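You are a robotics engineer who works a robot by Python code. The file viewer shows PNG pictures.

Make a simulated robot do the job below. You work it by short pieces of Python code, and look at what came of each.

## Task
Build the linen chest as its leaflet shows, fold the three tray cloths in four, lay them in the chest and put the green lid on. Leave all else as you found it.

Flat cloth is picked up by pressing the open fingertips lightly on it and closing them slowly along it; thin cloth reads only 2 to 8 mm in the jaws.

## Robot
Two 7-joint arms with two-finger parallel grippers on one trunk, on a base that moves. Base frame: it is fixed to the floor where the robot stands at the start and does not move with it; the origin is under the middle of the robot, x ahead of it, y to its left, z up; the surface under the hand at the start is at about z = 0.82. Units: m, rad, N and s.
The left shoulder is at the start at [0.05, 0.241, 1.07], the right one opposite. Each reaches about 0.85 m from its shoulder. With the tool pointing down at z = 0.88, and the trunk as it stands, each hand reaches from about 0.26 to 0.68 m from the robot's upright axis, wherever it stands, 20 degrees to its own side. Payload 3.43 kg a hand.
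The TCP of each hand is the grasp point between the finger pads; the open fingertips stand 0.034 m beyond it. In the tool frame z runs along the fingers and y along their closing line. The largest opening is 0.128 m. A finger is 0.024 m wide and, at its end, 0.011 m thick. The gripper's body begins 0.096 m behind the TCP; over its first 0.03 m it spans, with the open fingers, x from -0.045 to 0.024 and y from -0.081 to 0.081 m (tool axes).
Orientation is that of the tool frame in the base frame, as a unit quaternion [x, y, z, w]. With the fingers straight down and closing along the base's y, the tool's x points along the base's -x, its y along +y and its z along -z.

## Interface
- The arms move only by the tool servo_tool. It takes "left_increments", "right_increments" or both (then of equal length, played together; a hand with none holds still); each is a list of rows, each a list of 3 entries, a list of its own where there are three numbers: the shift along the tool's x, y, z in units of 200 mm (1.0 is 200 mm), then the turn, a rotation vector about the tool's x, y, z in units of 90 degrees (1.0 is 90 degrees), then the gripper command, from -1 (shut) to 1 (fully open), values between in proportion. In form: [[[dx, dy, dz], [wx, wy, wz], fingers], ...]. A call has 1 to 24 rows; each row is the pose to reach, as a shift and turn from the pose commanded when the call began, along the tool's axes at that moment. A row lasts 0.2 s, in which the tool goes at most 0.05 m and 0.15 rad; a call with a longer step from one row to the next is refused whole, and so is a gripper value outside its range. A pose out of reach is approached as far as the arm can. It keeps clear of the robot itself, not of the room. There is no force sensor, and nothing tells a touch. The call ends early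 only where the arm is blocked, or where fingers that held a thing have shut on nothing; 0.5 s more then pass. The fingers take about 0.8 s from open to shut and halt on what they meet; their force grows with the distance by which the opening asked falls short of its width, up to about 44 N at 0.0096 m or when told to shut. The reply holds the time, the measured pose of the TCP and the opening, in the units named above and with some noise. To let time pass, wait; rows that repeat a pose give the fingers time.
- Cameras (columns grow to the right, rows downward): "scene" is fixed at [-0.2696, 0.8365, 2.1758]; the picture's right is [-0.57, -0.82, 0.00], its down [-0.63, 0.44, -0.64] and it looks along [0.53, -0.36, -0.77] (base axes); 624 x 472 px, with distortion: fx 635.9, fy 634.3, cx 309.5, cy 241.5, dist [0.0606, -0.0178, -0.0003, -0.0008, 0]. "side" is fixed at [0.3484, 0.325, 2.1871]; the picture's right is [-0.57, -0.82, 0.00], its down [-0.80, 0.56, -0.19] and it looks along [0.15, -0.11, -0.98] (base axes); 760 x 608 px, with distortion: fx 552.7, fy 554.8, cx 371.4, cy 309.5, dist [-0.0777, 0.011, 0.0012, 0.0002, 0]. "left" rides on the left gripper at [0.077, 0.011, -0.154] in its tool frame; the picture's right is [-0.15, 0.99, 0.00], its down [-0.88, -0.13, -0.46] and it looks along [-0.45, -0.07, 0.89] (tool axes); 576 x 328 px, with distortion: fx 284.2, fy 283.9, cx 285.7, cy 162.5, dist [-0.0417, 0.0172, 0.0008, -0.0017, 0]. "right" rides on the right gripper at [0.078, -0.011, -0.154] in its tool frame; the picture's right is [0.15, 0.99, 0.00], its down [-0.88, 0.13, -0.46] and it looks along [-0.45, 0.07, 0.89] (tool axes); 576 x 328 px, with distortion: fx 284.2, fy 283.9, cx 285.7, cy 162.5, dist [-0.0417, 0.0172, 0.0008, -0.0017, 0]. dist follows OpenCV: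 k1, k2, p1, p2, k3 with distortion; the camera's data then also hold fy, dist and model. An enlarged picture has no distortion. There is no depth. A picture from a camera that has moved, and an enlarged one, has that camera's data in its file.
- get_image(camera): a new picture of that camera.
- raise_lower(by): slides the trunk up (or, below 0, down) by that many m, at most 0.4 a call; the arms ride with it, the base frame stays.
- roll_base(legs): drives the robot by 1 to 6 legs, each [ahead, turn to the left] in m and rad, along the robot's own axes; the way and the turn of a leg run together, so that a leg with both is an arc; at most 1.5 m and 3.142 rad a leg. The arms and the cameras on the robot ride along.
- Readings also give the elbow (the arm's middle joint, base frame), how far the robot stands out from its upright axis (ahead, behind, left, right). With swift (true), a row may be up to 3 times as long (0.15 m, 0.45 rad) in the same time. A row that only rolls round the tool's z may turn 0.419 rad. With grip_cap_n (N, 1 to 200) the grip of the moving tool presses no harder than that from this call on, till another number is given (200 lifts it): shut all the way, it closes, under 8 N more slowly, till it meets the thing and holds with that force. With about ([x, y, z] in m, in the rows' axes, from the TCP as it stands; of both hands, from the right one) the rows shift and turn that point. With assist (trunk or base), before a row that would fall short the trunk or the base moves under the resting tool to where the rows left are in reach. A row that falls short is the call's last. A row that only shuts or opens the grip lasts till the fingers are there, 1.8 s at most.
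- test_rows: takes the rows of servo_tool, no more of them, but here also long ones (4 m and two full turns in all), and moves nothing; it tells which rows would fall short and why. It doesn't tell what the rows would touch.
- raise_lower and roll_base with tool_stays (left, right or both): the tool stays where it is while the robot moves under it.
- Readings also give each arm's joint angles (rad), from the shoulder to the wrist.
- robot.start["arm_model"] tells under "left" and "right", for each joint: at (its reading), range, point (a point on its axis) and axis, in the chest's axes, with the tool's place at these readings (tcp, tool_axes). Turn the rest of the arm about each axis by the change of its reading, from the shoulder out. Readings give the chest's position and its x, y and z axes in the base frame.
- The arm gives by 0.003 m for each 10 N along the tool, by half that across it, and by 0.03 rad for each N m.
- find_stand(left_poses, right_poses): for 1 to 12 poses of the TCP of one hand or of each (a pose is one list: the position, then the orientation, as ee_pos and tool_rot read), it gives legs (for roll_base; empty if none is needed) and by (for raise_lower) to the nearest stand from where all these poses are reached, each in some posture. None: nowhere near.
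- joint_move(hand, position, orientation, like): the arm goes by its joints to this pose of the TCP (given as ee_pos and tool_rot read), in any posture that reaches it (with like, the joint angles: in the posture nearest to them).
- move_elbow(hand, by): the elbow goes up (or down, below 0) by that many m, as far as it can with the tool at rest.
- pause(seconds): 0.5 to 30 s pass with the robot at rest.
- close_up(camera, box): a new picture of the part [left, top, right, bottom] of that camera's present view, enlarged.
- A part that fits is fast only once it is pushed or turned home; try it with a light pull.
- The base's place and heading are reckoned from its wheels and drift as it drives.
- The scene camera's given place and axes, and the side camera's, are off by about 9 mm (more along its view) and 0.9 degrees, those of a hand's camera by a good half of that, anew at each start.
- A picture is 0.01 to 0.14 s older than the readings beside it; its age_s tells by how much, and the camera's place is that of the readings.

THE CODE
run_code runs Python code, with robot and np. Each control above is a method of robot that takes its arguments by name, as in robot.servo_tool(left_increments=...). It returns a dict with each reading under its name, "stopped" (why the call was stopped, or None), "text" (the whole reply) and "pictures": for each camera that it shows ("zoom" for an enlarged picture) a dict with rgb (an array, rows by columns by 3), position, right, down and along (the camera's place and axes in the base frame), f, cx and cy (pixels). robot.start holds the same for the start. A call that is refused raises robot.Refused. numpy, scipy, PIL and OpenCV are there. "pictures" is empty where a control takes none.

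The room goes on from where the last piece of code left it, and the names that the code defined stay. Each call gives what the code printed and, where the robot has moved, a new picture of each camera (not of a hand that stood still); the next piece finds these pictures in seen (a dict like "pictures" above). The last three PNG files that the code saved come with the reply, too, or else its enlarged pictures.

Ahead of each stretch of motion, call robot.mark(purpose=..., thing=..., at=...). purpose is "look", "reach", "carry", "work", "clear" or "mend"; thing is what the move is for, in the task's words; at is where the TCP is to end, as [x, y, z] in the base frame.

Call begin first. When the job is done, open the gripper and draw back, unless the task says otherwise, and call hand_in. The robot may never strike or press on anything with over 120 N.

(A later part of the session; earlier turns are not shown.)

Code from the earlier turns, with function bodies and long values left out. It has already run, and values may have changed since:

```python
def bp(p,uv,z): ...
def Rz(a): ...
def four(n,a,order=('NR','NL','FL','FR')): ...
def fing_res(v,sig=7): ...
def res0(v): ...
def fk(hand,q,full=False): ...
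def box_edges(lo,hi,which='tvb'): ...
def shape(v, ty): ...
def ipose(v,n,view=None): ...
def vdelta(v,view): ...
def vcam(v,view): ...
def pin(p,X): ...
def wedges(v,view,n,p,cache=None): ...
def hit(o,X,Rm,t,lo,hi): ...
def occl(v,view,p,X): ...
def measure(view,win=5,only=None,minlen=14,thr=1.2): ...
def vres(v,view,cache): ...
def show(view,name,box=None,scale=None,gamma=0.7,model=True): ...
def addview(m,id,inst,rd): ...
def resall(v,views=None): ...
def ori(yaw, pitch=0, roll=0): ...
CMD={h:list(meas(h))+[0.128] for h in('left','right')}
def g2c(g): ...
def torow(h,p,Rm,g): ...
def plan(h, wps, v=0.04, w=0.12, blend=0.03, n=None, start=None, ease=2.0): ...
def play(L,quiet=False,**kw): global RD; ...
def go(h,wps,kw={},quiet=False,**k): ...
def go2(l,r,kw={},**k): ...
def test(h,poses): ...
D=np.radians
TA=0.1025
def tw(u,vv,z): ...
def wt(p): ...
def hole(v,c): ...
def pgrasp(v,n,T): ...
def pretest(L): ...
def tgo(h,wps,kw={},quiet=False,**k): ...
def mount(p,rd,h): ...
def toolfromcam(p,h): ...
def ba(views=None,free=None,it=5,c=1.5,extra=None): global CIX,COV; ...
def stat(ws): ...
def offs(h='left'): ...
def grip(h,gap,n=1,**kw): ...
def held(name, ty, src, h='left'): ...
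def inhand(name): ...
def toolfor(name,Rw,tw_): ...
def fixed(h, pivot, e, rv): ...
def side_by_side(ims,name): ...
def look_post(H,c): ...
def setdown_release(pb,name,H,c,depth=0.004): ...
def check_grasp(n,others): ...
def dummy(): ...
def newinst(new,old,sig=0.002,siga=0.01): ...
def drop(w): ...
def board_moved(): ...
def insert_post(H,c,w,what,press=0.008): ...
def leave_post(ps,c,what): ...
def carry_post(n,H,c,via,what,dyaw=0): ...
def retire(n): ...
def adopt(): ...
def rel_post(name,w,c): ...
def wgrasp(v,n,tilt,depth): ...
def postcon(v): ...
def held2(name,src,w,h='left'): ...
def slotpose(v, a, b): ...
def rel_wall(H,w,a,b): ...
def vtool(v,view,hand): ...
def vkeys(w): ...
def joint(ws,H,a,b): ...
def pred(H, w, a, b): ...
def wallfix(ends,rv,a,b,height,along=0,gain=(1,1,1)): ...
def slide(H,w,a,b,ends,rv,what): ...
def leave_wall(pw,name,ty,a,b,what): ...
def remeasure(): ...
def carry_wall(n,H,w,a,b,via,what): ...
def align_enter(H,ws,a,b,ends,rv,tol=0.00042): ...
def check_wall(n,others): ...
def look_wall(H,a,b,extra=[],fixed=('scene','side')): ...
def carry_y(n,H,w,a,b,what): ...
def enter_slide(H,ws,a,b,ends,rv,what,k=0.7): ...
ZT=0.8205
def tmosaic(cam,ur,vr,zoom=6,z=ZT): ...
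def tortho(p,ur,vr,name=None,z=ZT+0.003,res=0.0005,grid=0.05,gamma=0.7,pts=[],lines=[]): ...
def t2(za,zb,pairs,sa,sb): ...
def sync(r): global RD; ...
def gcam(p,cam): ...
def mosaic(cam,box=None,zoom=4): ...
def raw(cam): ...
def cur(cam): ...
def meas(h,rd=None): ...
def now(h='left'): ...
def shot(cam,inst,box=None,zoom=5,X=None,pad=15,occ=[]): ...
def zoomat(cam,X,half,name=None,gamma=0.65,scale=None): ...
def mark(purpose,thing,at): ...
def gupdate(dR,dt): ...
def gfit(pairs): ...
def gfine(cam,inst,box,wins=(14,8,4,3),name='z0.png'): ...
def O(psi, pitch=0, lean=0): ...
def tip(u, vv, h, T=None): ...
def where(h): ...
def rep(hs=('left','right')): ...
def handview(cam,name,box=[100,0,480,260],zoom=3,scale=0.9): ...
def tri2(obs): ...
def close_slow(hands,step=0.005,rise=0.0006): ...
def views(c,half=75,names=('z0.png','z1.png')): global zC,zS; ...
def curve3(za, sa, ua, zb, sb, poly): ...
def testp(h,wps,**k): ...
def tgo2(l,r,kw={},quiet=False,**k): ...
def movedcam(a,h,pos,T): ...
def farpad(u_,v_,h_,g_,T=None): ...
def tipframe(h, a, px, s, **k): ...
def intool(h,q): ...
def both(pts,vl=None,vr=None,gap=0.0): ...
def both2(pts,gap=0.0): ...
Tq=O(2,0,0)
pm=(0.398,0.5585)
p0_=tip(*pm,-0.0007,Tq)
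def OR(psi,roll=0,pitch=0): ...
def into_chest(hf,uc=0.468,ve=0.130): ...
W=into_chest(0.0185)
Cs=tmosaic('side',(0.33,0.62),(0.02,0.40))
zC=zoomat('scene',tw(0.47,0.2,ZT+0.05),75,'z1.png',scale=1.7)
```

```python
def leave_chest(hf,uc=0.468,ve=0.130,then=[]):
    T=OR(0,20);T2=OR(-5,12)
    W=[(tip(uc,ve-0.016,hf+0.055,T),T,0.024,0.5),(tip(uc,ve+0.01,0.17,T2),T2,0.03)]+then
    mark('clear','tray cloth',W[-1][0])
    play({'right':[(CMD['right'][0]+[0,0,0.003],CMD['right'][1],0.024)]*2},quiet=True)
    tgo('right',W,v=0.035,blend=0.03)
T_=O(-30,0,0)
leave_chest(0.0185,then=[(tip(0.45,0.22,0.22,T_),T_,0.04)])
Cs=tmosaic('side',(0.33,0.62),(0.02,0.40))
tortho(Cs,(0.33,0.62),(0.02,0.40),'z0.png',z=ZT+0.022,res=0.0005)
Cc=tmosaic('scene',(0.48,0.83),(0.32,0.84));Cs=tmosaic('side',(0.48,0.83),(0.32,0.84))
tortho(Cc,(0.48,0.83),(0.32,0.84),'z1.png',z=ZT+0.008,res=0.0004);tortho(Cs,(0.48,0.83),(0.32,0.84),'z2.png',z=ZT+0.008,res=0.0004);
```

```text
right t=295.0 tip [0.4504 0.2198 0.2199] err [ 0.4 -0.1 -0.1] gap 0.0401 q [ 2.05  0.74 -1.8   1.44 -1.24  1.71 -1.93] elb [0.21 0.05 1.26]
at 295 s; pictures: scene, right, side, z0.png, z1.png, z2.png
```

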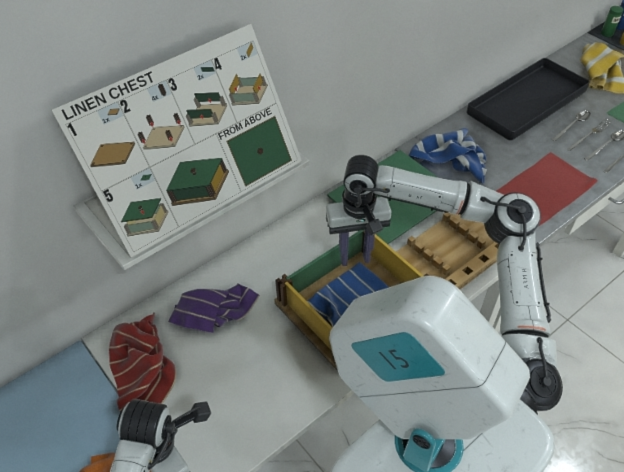

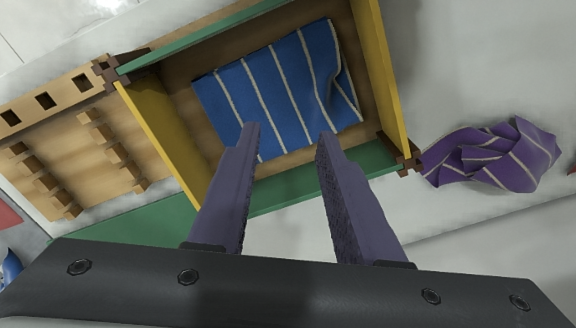

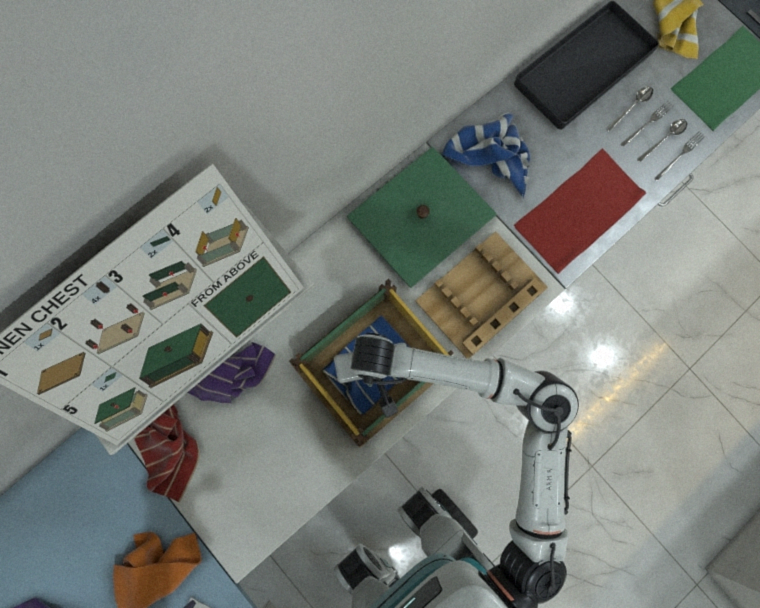

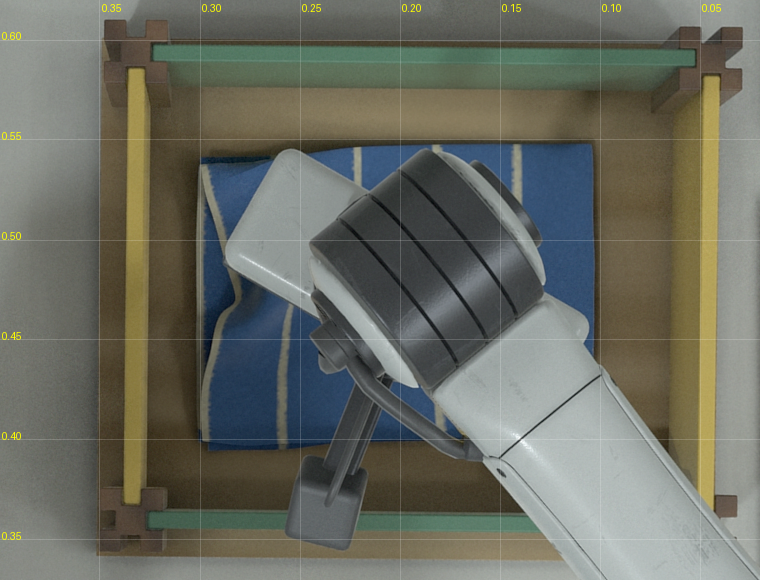

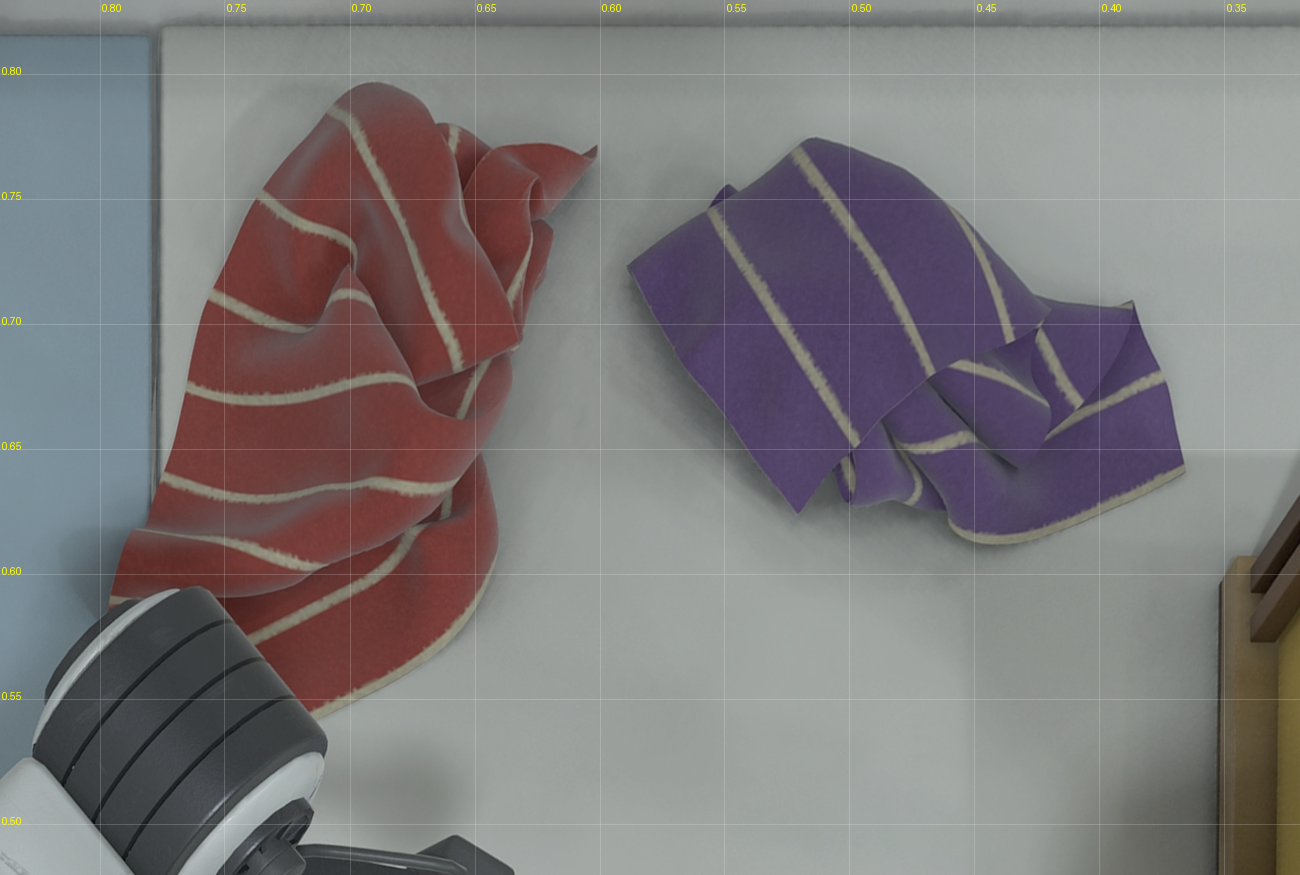

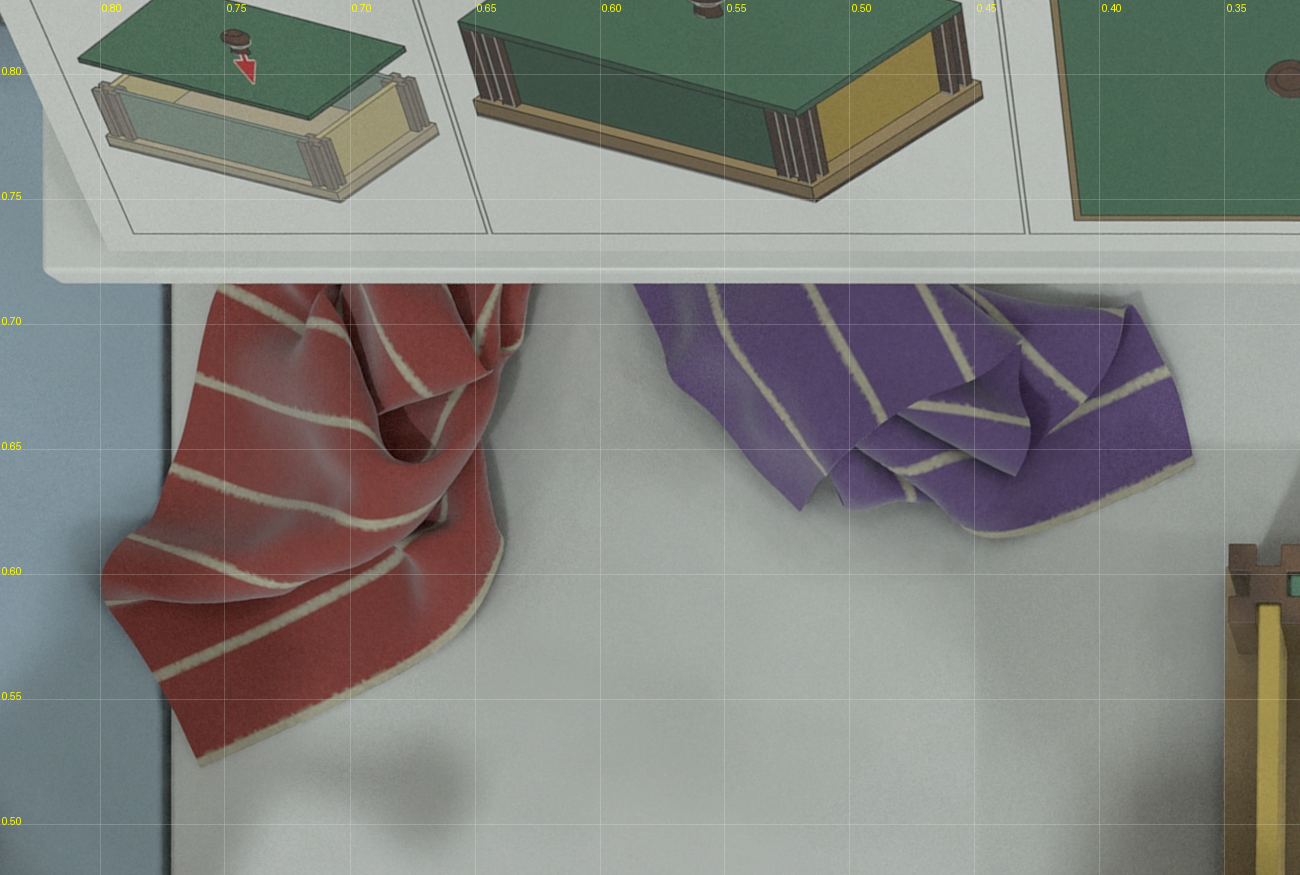

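```python
zR=zoomat('scene',tw(0.70,0.69,ZT+0.02),52,'z0.png',scale=2.0)
zP=zoomat('scene',tw(0.69,0.47,ZT+0.02),52,'z1.png',scale=2.0)
aR=handview('right','z2.png',[410,100,576,210],6,1.2)
```

```text
at 295 s; pictures: z0.png, z1.png, z2.png
```

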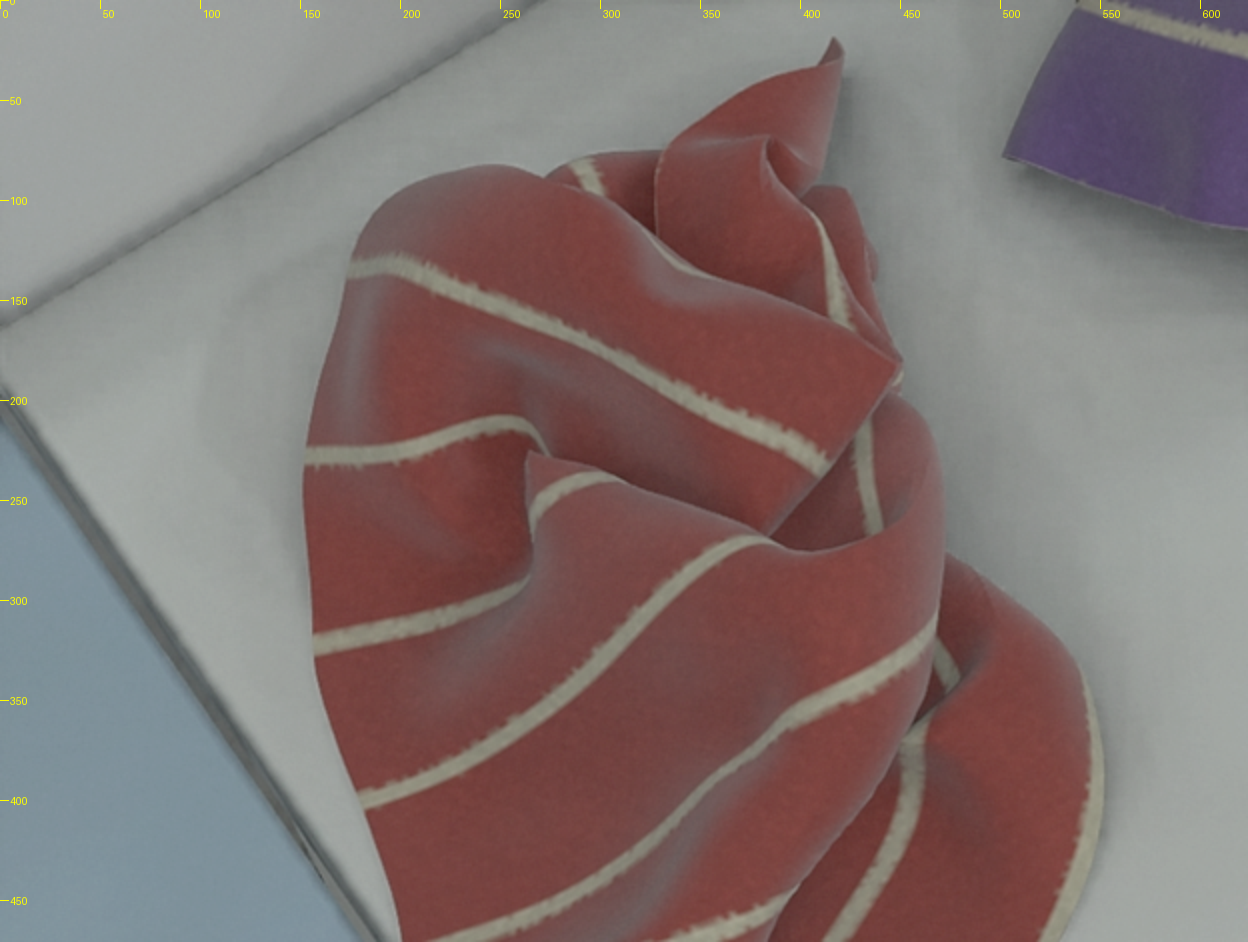

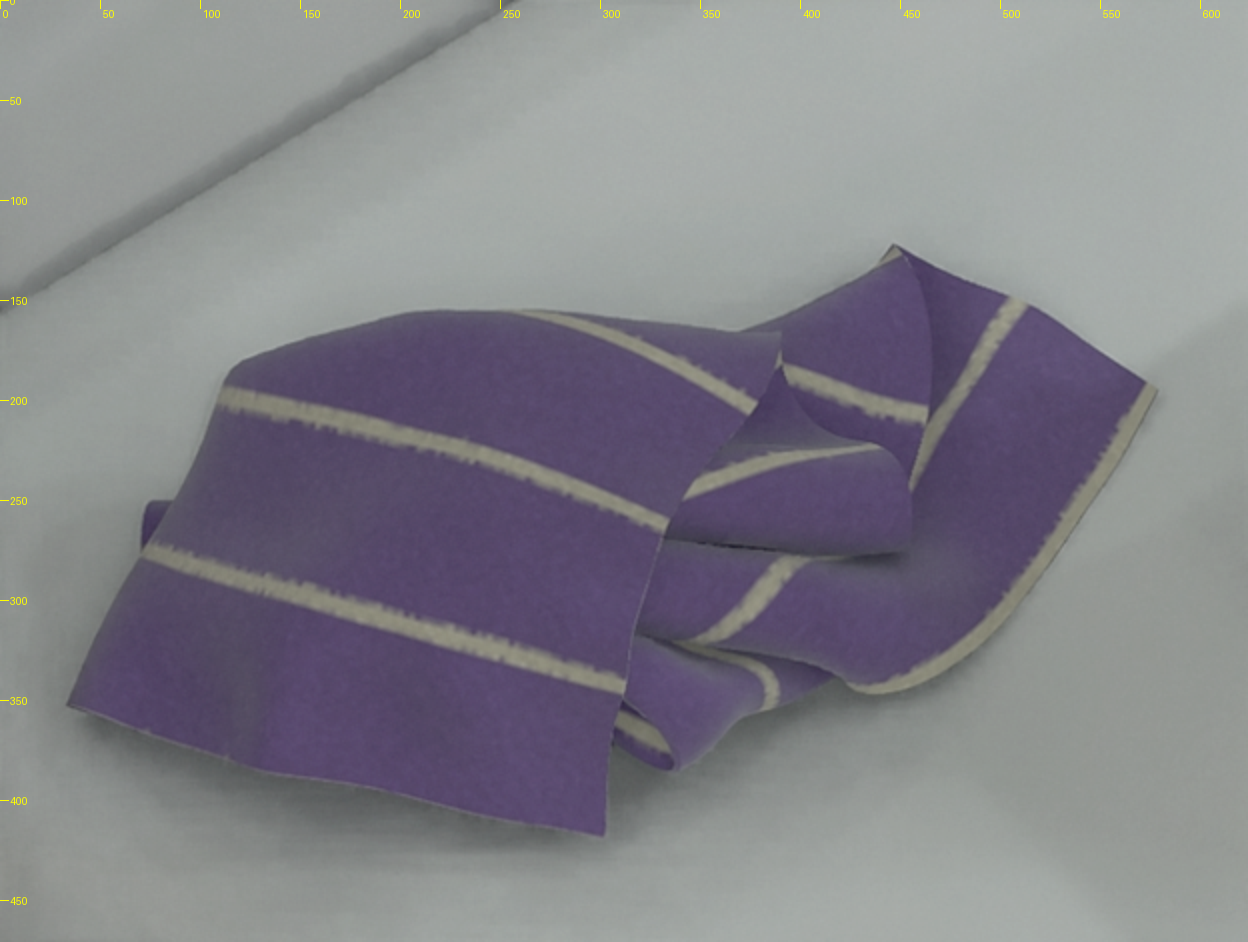

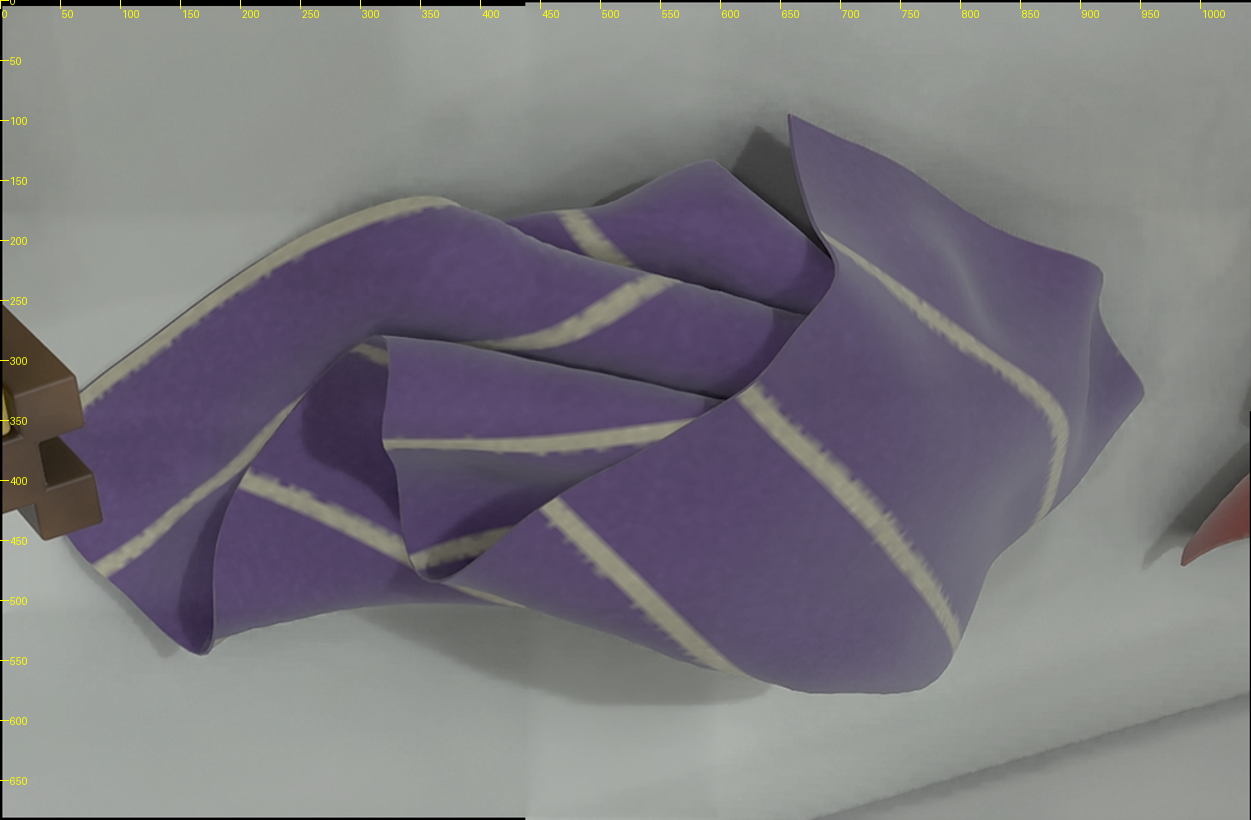

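```python
for nm,a_,b_ in [('P1',(605,836),(790,115)),('s9',(624,686),(825,235)),('s8',(665,526),(745,392)),('s7',(754,408),(545,503)),('mid plain',(262,770),(1100,268)),('far',(68,705),(1143,392)),('low fold',(672,770),(712,160)),('s1',(1020,300),(95,570)),('s2',(893,246),(205,652))]:
    print(nm,tri2([(zP,a_,2.),(aR,b_,1.2)]))
zS=zoomat('side',tw(0.65,0.44,ZT+0.01),45,'z0.png',scale=1.6)
print('S1',wt(bp(zP,[(np.array((1157,392))+.5)/2-.5],ZT+0.001)[0]))
```

```text
P1 (array([0.6273, 0.52  , 0.005 ]), [0.001, 0.001])
s9 (array([0.636 , 0.5046, 0.036 ]), [0.0009, 0.0009])
s8 (array([0.6545, 0.4798, 0.0503]), [0.0011, 0.0011])
s7 (array([0.6717, 0.4464, 0.0428]), [0.0008, 0.0008])
mid plain (array([0.6776, 0.5689, 0.0189]), [0.0009, 0.0009])
far (array([0.7237, 0.5892, 0.0072]), [0.0001, 0.0001])
low fold (array([0.6283, 0.5016, 0.0101]), [0.0008, 0.0008])
s1 (array([0.6847, 0.3721, 0.0013]), [0.0007, 0.0007])
s2 (array([0.7079, 0.3886, 0.0119]), [0.001, 0.001])
S1 [0.6451 0.3639 0.8215]
at 295 s; pictures: z0.png
```

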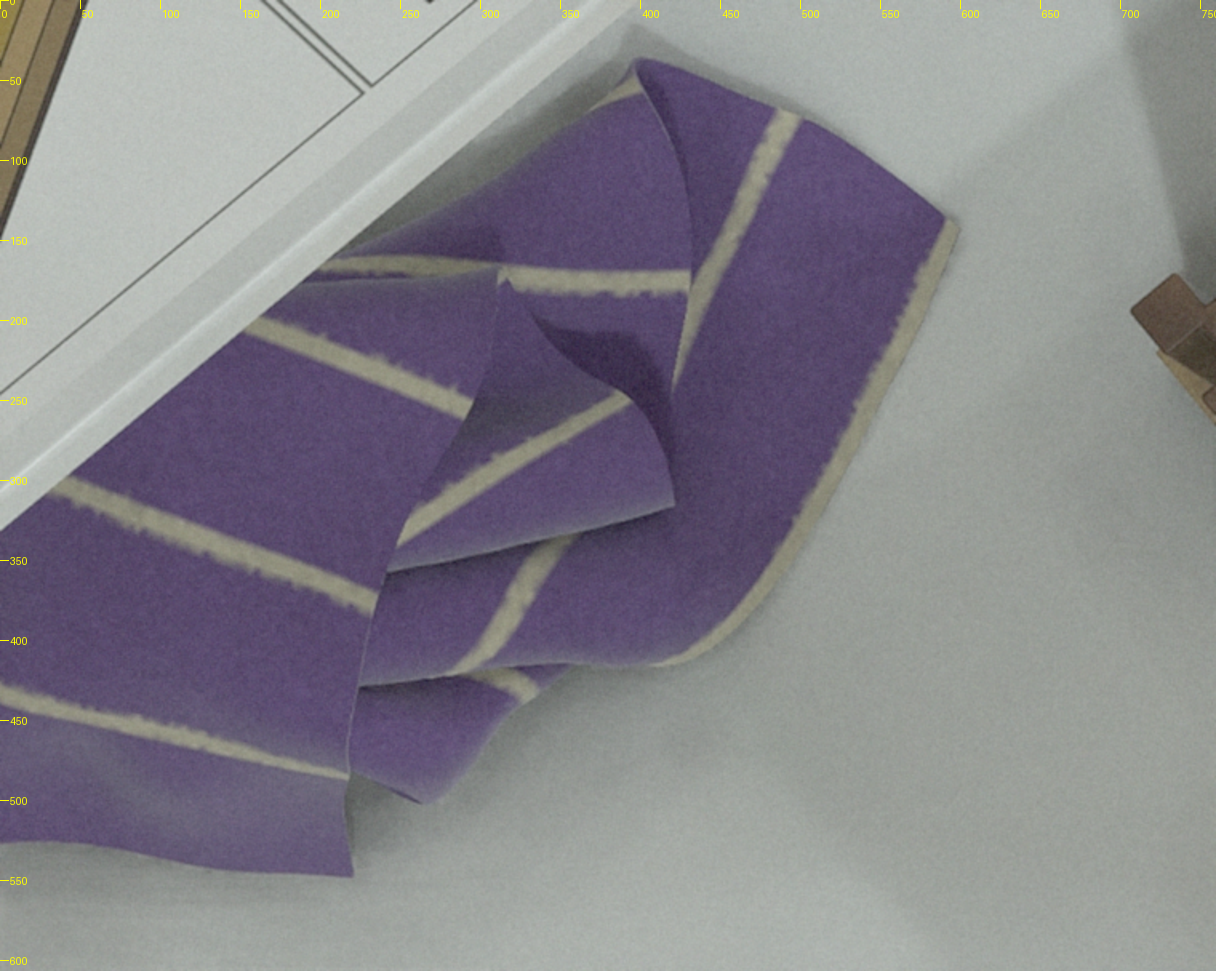

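```python
S1=tri2([(zP,(1157,392),2.),(zS,(958,224),1.6)]);print(S1);S1=S1[0]
e2=tri2([(zP,(1005,610),2.),(zS,(790,560),1.6)]);print(e2)
Sd=np.array([-0.385,0.923]);Ld=np.array([0.923,0.385])
for nm,a_,b_ in [('s3',(927,413),(689,280)),('s3b',(910,495),(676,390)),('s4',(908,550),(675,505)),('s5',(878,445),(628,398)),('e',(1005,610),(790,560))]:
    q,e=tri2([(zP,a_,2.),(zS,b_,1.6)]);print(nm,q,e,'L',((q-S1)[:2]@Ld).round(4),'S',((q-S1)[:2]@Sd).round(4))
for pit in(-15,-20,-25):
    T_=O(-157.4,pit);c_=S1[:2]+Sd*0.027+Ld*(0.006+0.012*np.cos(D(pit)))
    print(pit,c_,testp('right',[(tip(0.55,0.35,0.2,O(-100,pit/2)),O(-100,pit/2),0.04),(tip(*c_,0.06,T_),T_,0.04),(tip(*c_,0.004,T_),T_,0.04)])[:300])
dummy()
```

```text
(array([ 0.6475,  0.3628, -0.0026]), [0.0003, 0.0003])
(array([0.618 , 0.4243, 0.006 ]), [0.0005, 0.0005])
s3 [0.6708 0.4066 0.0041] [0.0001, 0.0001] L 0.0384 S 0.0315
s3b [0.6569 0.4213 0.0022] [0.0002, 0.0002] L 0.0312 S 0.0504
s4 [0.6385 0.4334 0.0138] [0.0, 0.0] L 0.0188 S 0.0687
s5 [0.657  0.4266 0.0258] [0.0001, 0.0001] L 0.0332 S 0.0552
e [0.618  0.4243 0.006 ] [0.0005, 0.0005] L -0.0036 S 0.0682
-15 [0.6534 0.3945] right hand would fall short: row 21, 22 (row 21: the arm is stretched; short by 0.006 m and 0.0 rad; the last pose is in reach with the trunk moved by -0.05 m; with assist the robot looks for a place from which the rows are in reach)
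-20 [0.6531 0.3944] every row is in reach
-25 [0.6527 0.3942] every row is in reach
at 295 s; pictures: scene, side, d.png
```

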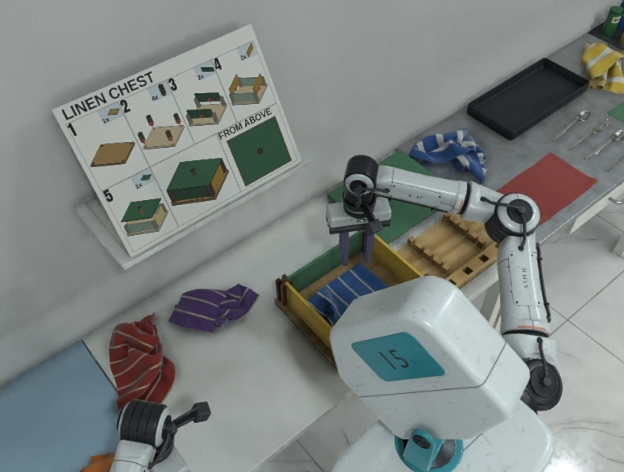

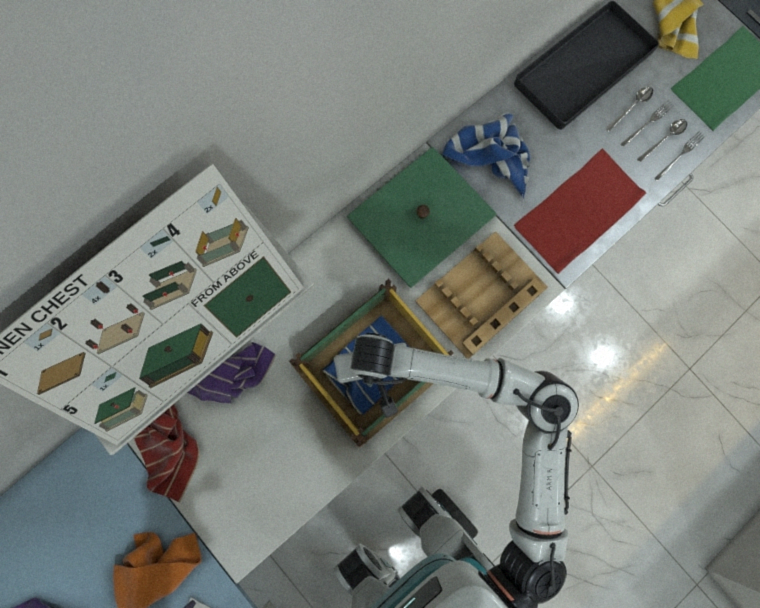

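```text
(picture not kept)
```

```python
Tp=O(-157.4,-19);c_=np.array([0.6463,0.3633])+Sd*0.027+Ld*(0.007+0.0113)
T1=O(-110,-10);T2=O(-150,-19)
mark('reach','purple tray cloth',tip(*c_,0.004,Tp))
tgo('right',[(tip(0.52,0.40,0.17,T1),T1,0.04),(tip(0.60,0.41,0.09,T2),T2,0.04),(tip(*c_,0.03,Tp),Tp,0.04,0.7)],v=0.035,w=0.13,blend=0.04)
aR=handview('right','z2.png',[160,40,420,240],4,1.1)
def fingerfoot(c,T,gap):
    # outlines of both fingertips in the table plane
    x=wt(T[:,0])[:2];y=wt(T[:,1])[:2];o=[]
    for s in(-1,1): o.append([np.array(c[:2])+x*a+y*s*b for a,b in[(-.012,gap/2),(.012,gap/2),(.012,gap/2+.011),(-.012,gap/2+.011),(-.012,gap/2)]])
    return o
tortho(aR,(0.58,0.74),(0.32,0.50),'z0.png',z=ZT+0.0015,res=0.0002,grid=0.02,lines=fingerfoot(c_,Tp,0.04));
```

```text
right t=299.8 tip [0.653  0.3956 0.0303] err [0.1 0.3 0.3] gap 0.0401 q [ 1.61  0.07 -2.02  0.6  -1.21  1.03  0.1 ] elb [0.3  0.24 1.16]
at 300 s; pictures: scene, right, side, z2.png, z0.png
```

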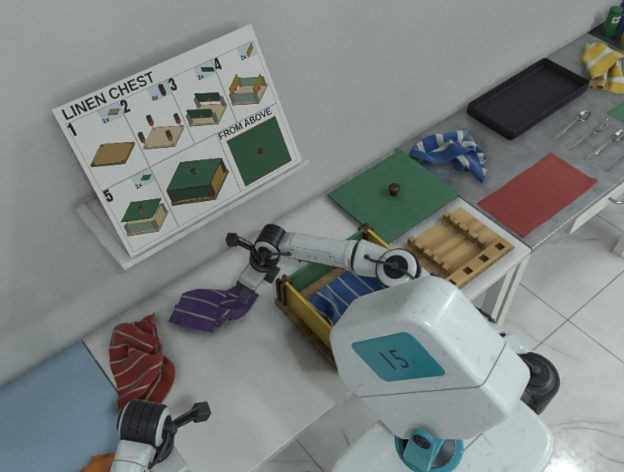

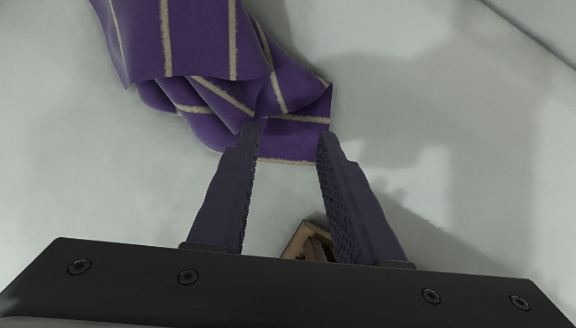

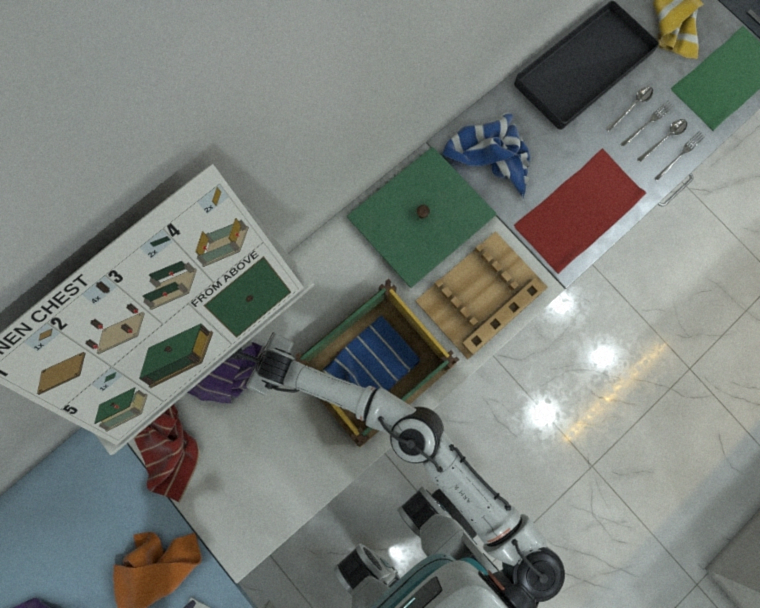

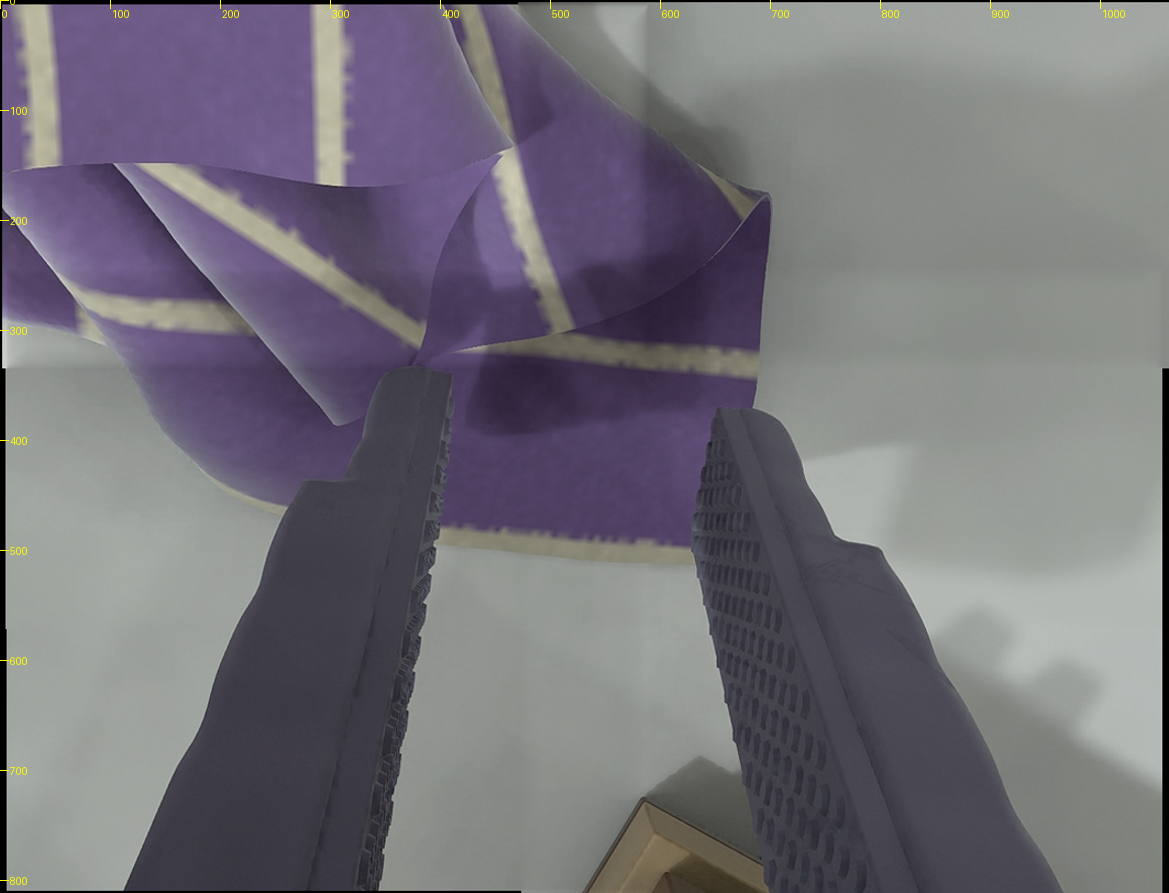

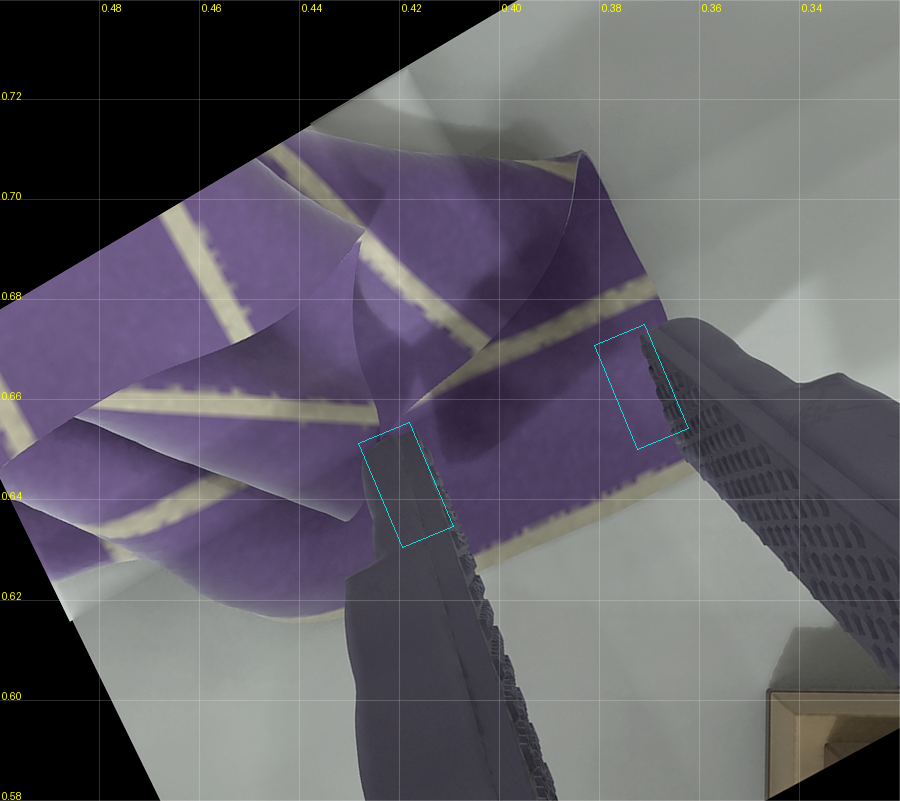

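```python
c_=c_-0.004*Sd-0.0015*Ld
def touch(h,c,T,gap,h0,want=0.0015,hmin=-0.003):
    hh_=h0
    for i in range(4):
        if i==0: tgo(h,[(tip(*c,hh_,T),T,gap,0.35)],quiet=True)
        else: play({h:[(tip(*c,hh_,T),T,gap)]},quiet=True)
        lag=offs(h)[0][2];print(round(hh_,4),(offs(h)[0]*1e3).round(2))
        if lag>want*0.6: return hh_
        hh_=max(hmin,hh_-(want-max(lag,0)))
    return hh_
hc=touch('right',c_,Tp,0.04,0.003)
def squeeze(h,gs,up=0.0008):
    p,T,_=CMD[h];p=p.copy()
    return play({h:[(p+[0,0,3e-4*(i%2)+(up if g_<0.012 else 0)],T,g_) for i,g_ in enumerate(gs)]})
mark('work','purple tray cloth',CMD['right'][0])
squeeze('right',[0.036,0.032,0.028,0.024])
aR=zoomat('right',tw(*c_,ZT+0.01),90,'z2.png',scale=1.9)
```

```text
0.003 [ 0.6  -2.65  1.4 ]
right t=303.2 tip [0.6532 0.3907 0.0044] err [ 0.2 -0.3  1.1] gap 0.0241 q [ 1.57  0.07 -2.02  0.57 -1.22  1.    0.08] elb [0.3  0.24 1.14]
at 303 s; pictures: scene, right, side, z2.png
```

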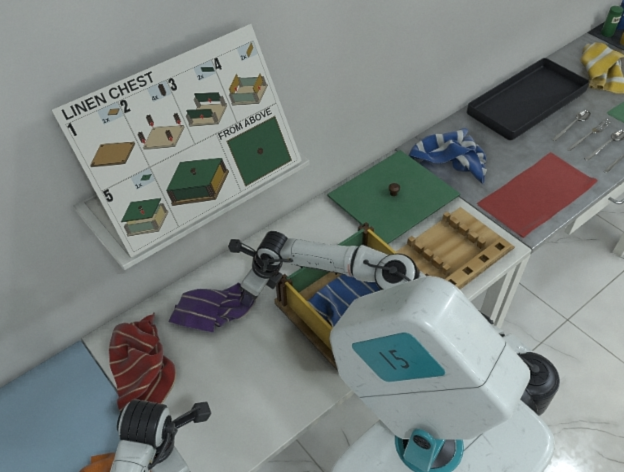

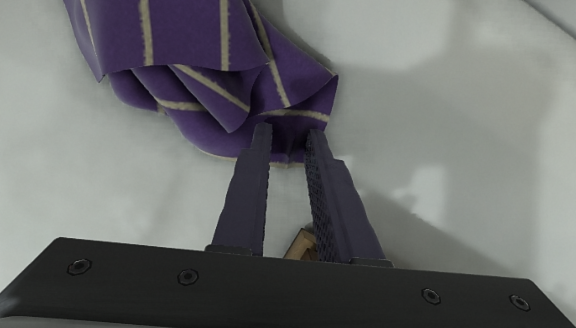

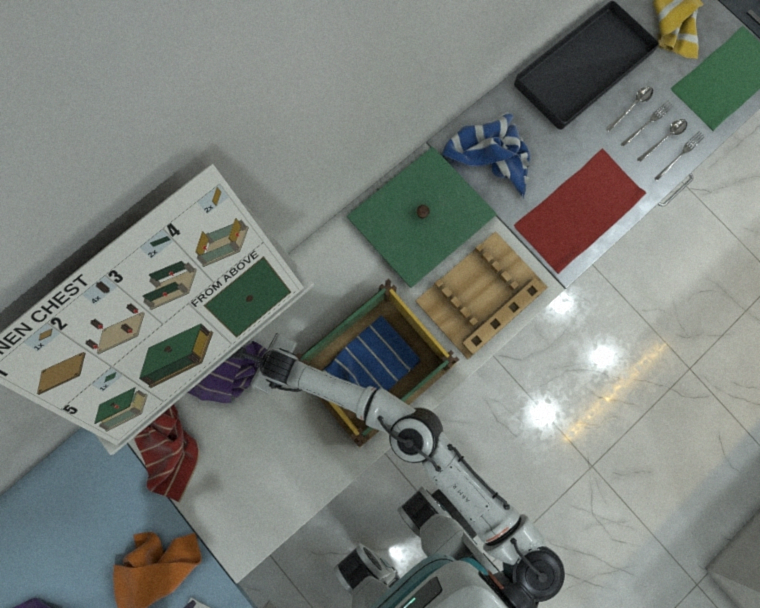

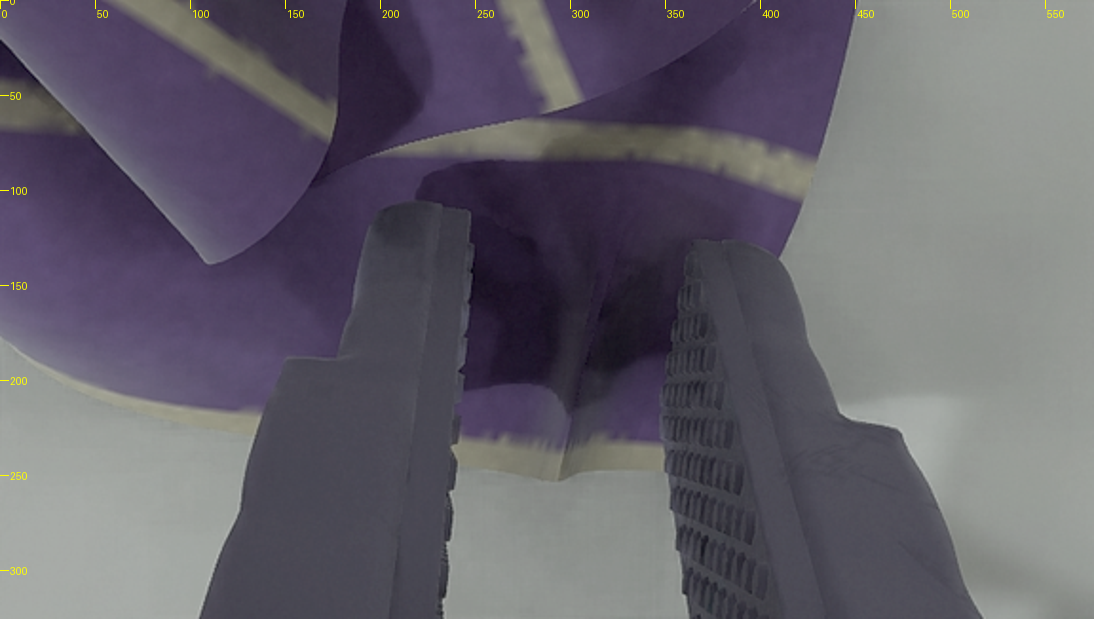

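```python
squeeze('right',[0.019,0.013,0.0,0.0])
T1=O(-150,-19);T2=O(-125,-15);T3=O(-110,-10)
mark('carry','purple tray cloth',tip(0.47,0.46,0.25,T3))
tgo('right',[(tip(0.64,0.395,0.04,Tp),Tp,0.0,0.6),(tip(0.59,0.42,0.10,T1),T1,0.0),(tip(0.52,0.445,0.18,T2),T2,0.0),(tip(0.47,0.46,0.25,T3),T3,0.0)],v=0.028,w=0.12,blend=0.04)
views((0.54,0.48,ZT+0.10),95)
```

```text
right t=309.8 tip [0.6529 0.3907 0.0045] err [-0.2 -0.4  0.1] gap 0.0019 q [ 1.57  0.07 -2.02  0.58 -1.22  0.99  0.09] elb [0.3  0.24 1.14]
right t=313.1 tip [0.4703 0.4595 0.2509] err [ 0.3 -0.6  0.9] gap 0.0019 q [ 2.07  0.25 -1.79  1.2  -1.04  1.5  -0.3 ] elb [0.26 0.19 1.3 ]
at 314 s; pictures: scene, right, side, z0.png, z1.png
```

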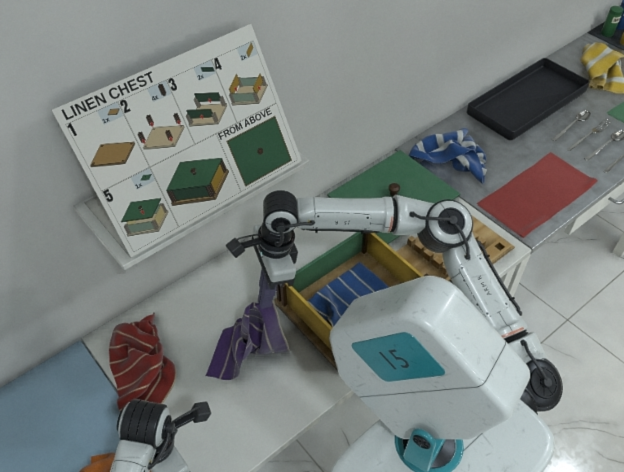

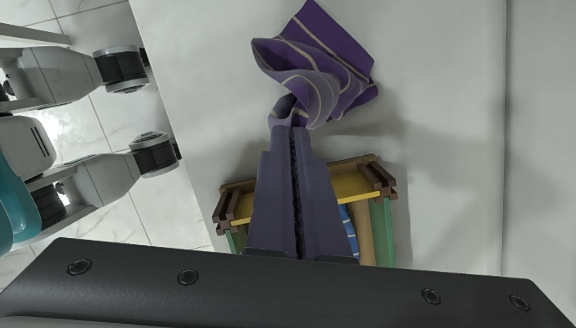

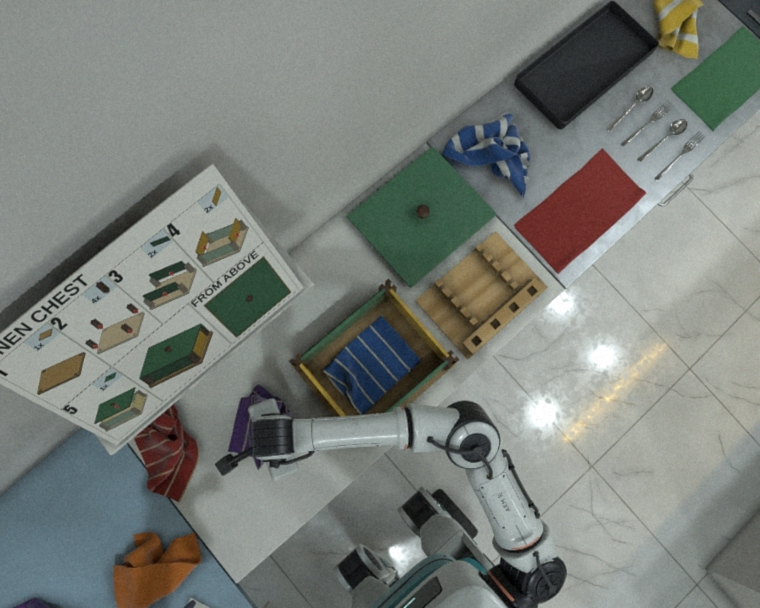

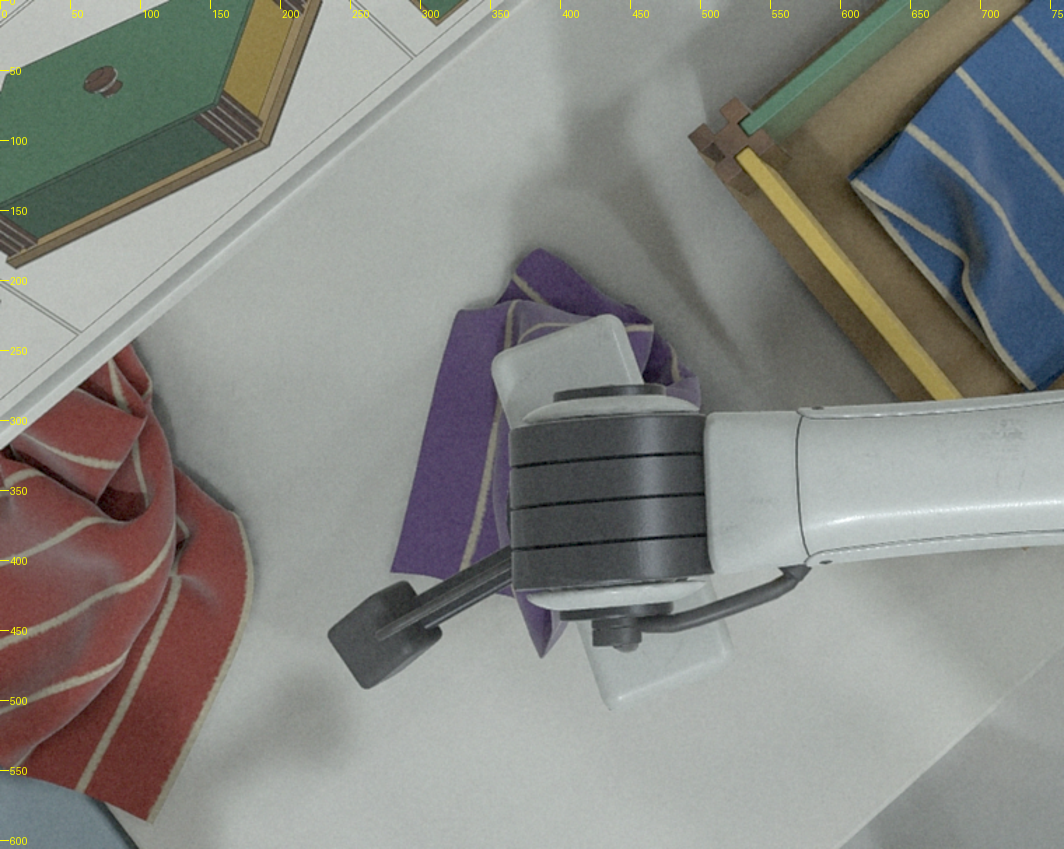

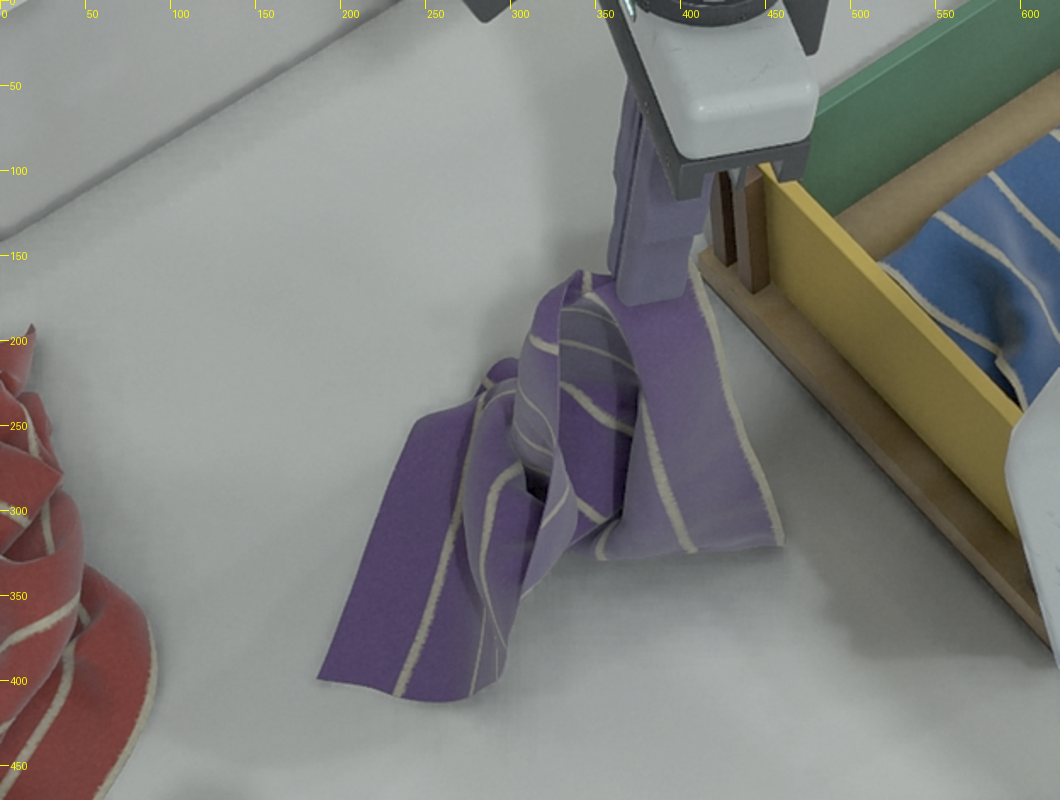

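```python
print('P1',tri2([(zS,(391,571),1.4),(zC,(318,679),1.7)]),tri2([(zS,(458,311),1.4),(zC,(415,420),1.7)]))
print('S2',wt(bp(zC,[(np.array((783,545))+.5)/1.7-.5],ZT+0.01)[0]))
Tr=O(-105,-10,12);Tl=O(115,-58)
lw=[(tip(0.33,0.74,0.17,O(105,-35)),O(105,-35),0.04),(tip(0.41,0.65,0.11,Tl),Tl,0.045)]
rw=[(tip(0.475,0.47,0.35,O(-108,-10,6)),O(-108,-10,6),0.0),(tip(0.48,0.475,0.44,Tr),Tr,0.0)]
print(testp('left',lw)[:300],testp('right',rw)[:300])
mark('reach','purple tray cloth, second corner',lw[-1][0])
tgo2(lw,rw,v=0.022,w=0.11,blend=0.05)
views((0.48,0.50,ZT+0.12),75)
aL=handview('left','z2.png',[140,0,440,210],3,1.2)
```

```text
P1 (array([ 0.5427,  0.5994, -0.0005]), [0.0, 0.0]) (array([ 0.6221,  0.4942, -0.0003]), [0.0005, 0.0005])
S2 [0.462  0.4111 0.8305]
every row is in reach every row is in reach
left t=317.5 tip [0.4101 0.6499 0.1106] err [-0.  -0.2  0.6] gap 0.0437 q [ 1.7   1.33 -1.99  2.01 -0.78  0.5  -1.08] elb [0.08 1.02 1.16]
right t=317.5 tip [0.4807 0.4747 0.44  ] err [ 0.7 -0.3 -0. ] gap 0.0019 q [ 2.32  0.01 -1.7   0.68 -1.03  1.77 -0.56] elb [0.22 0.26 1.36]
at 320 s; pictures: scene, right, left, side, z0.png, z1.png, z2.png
```

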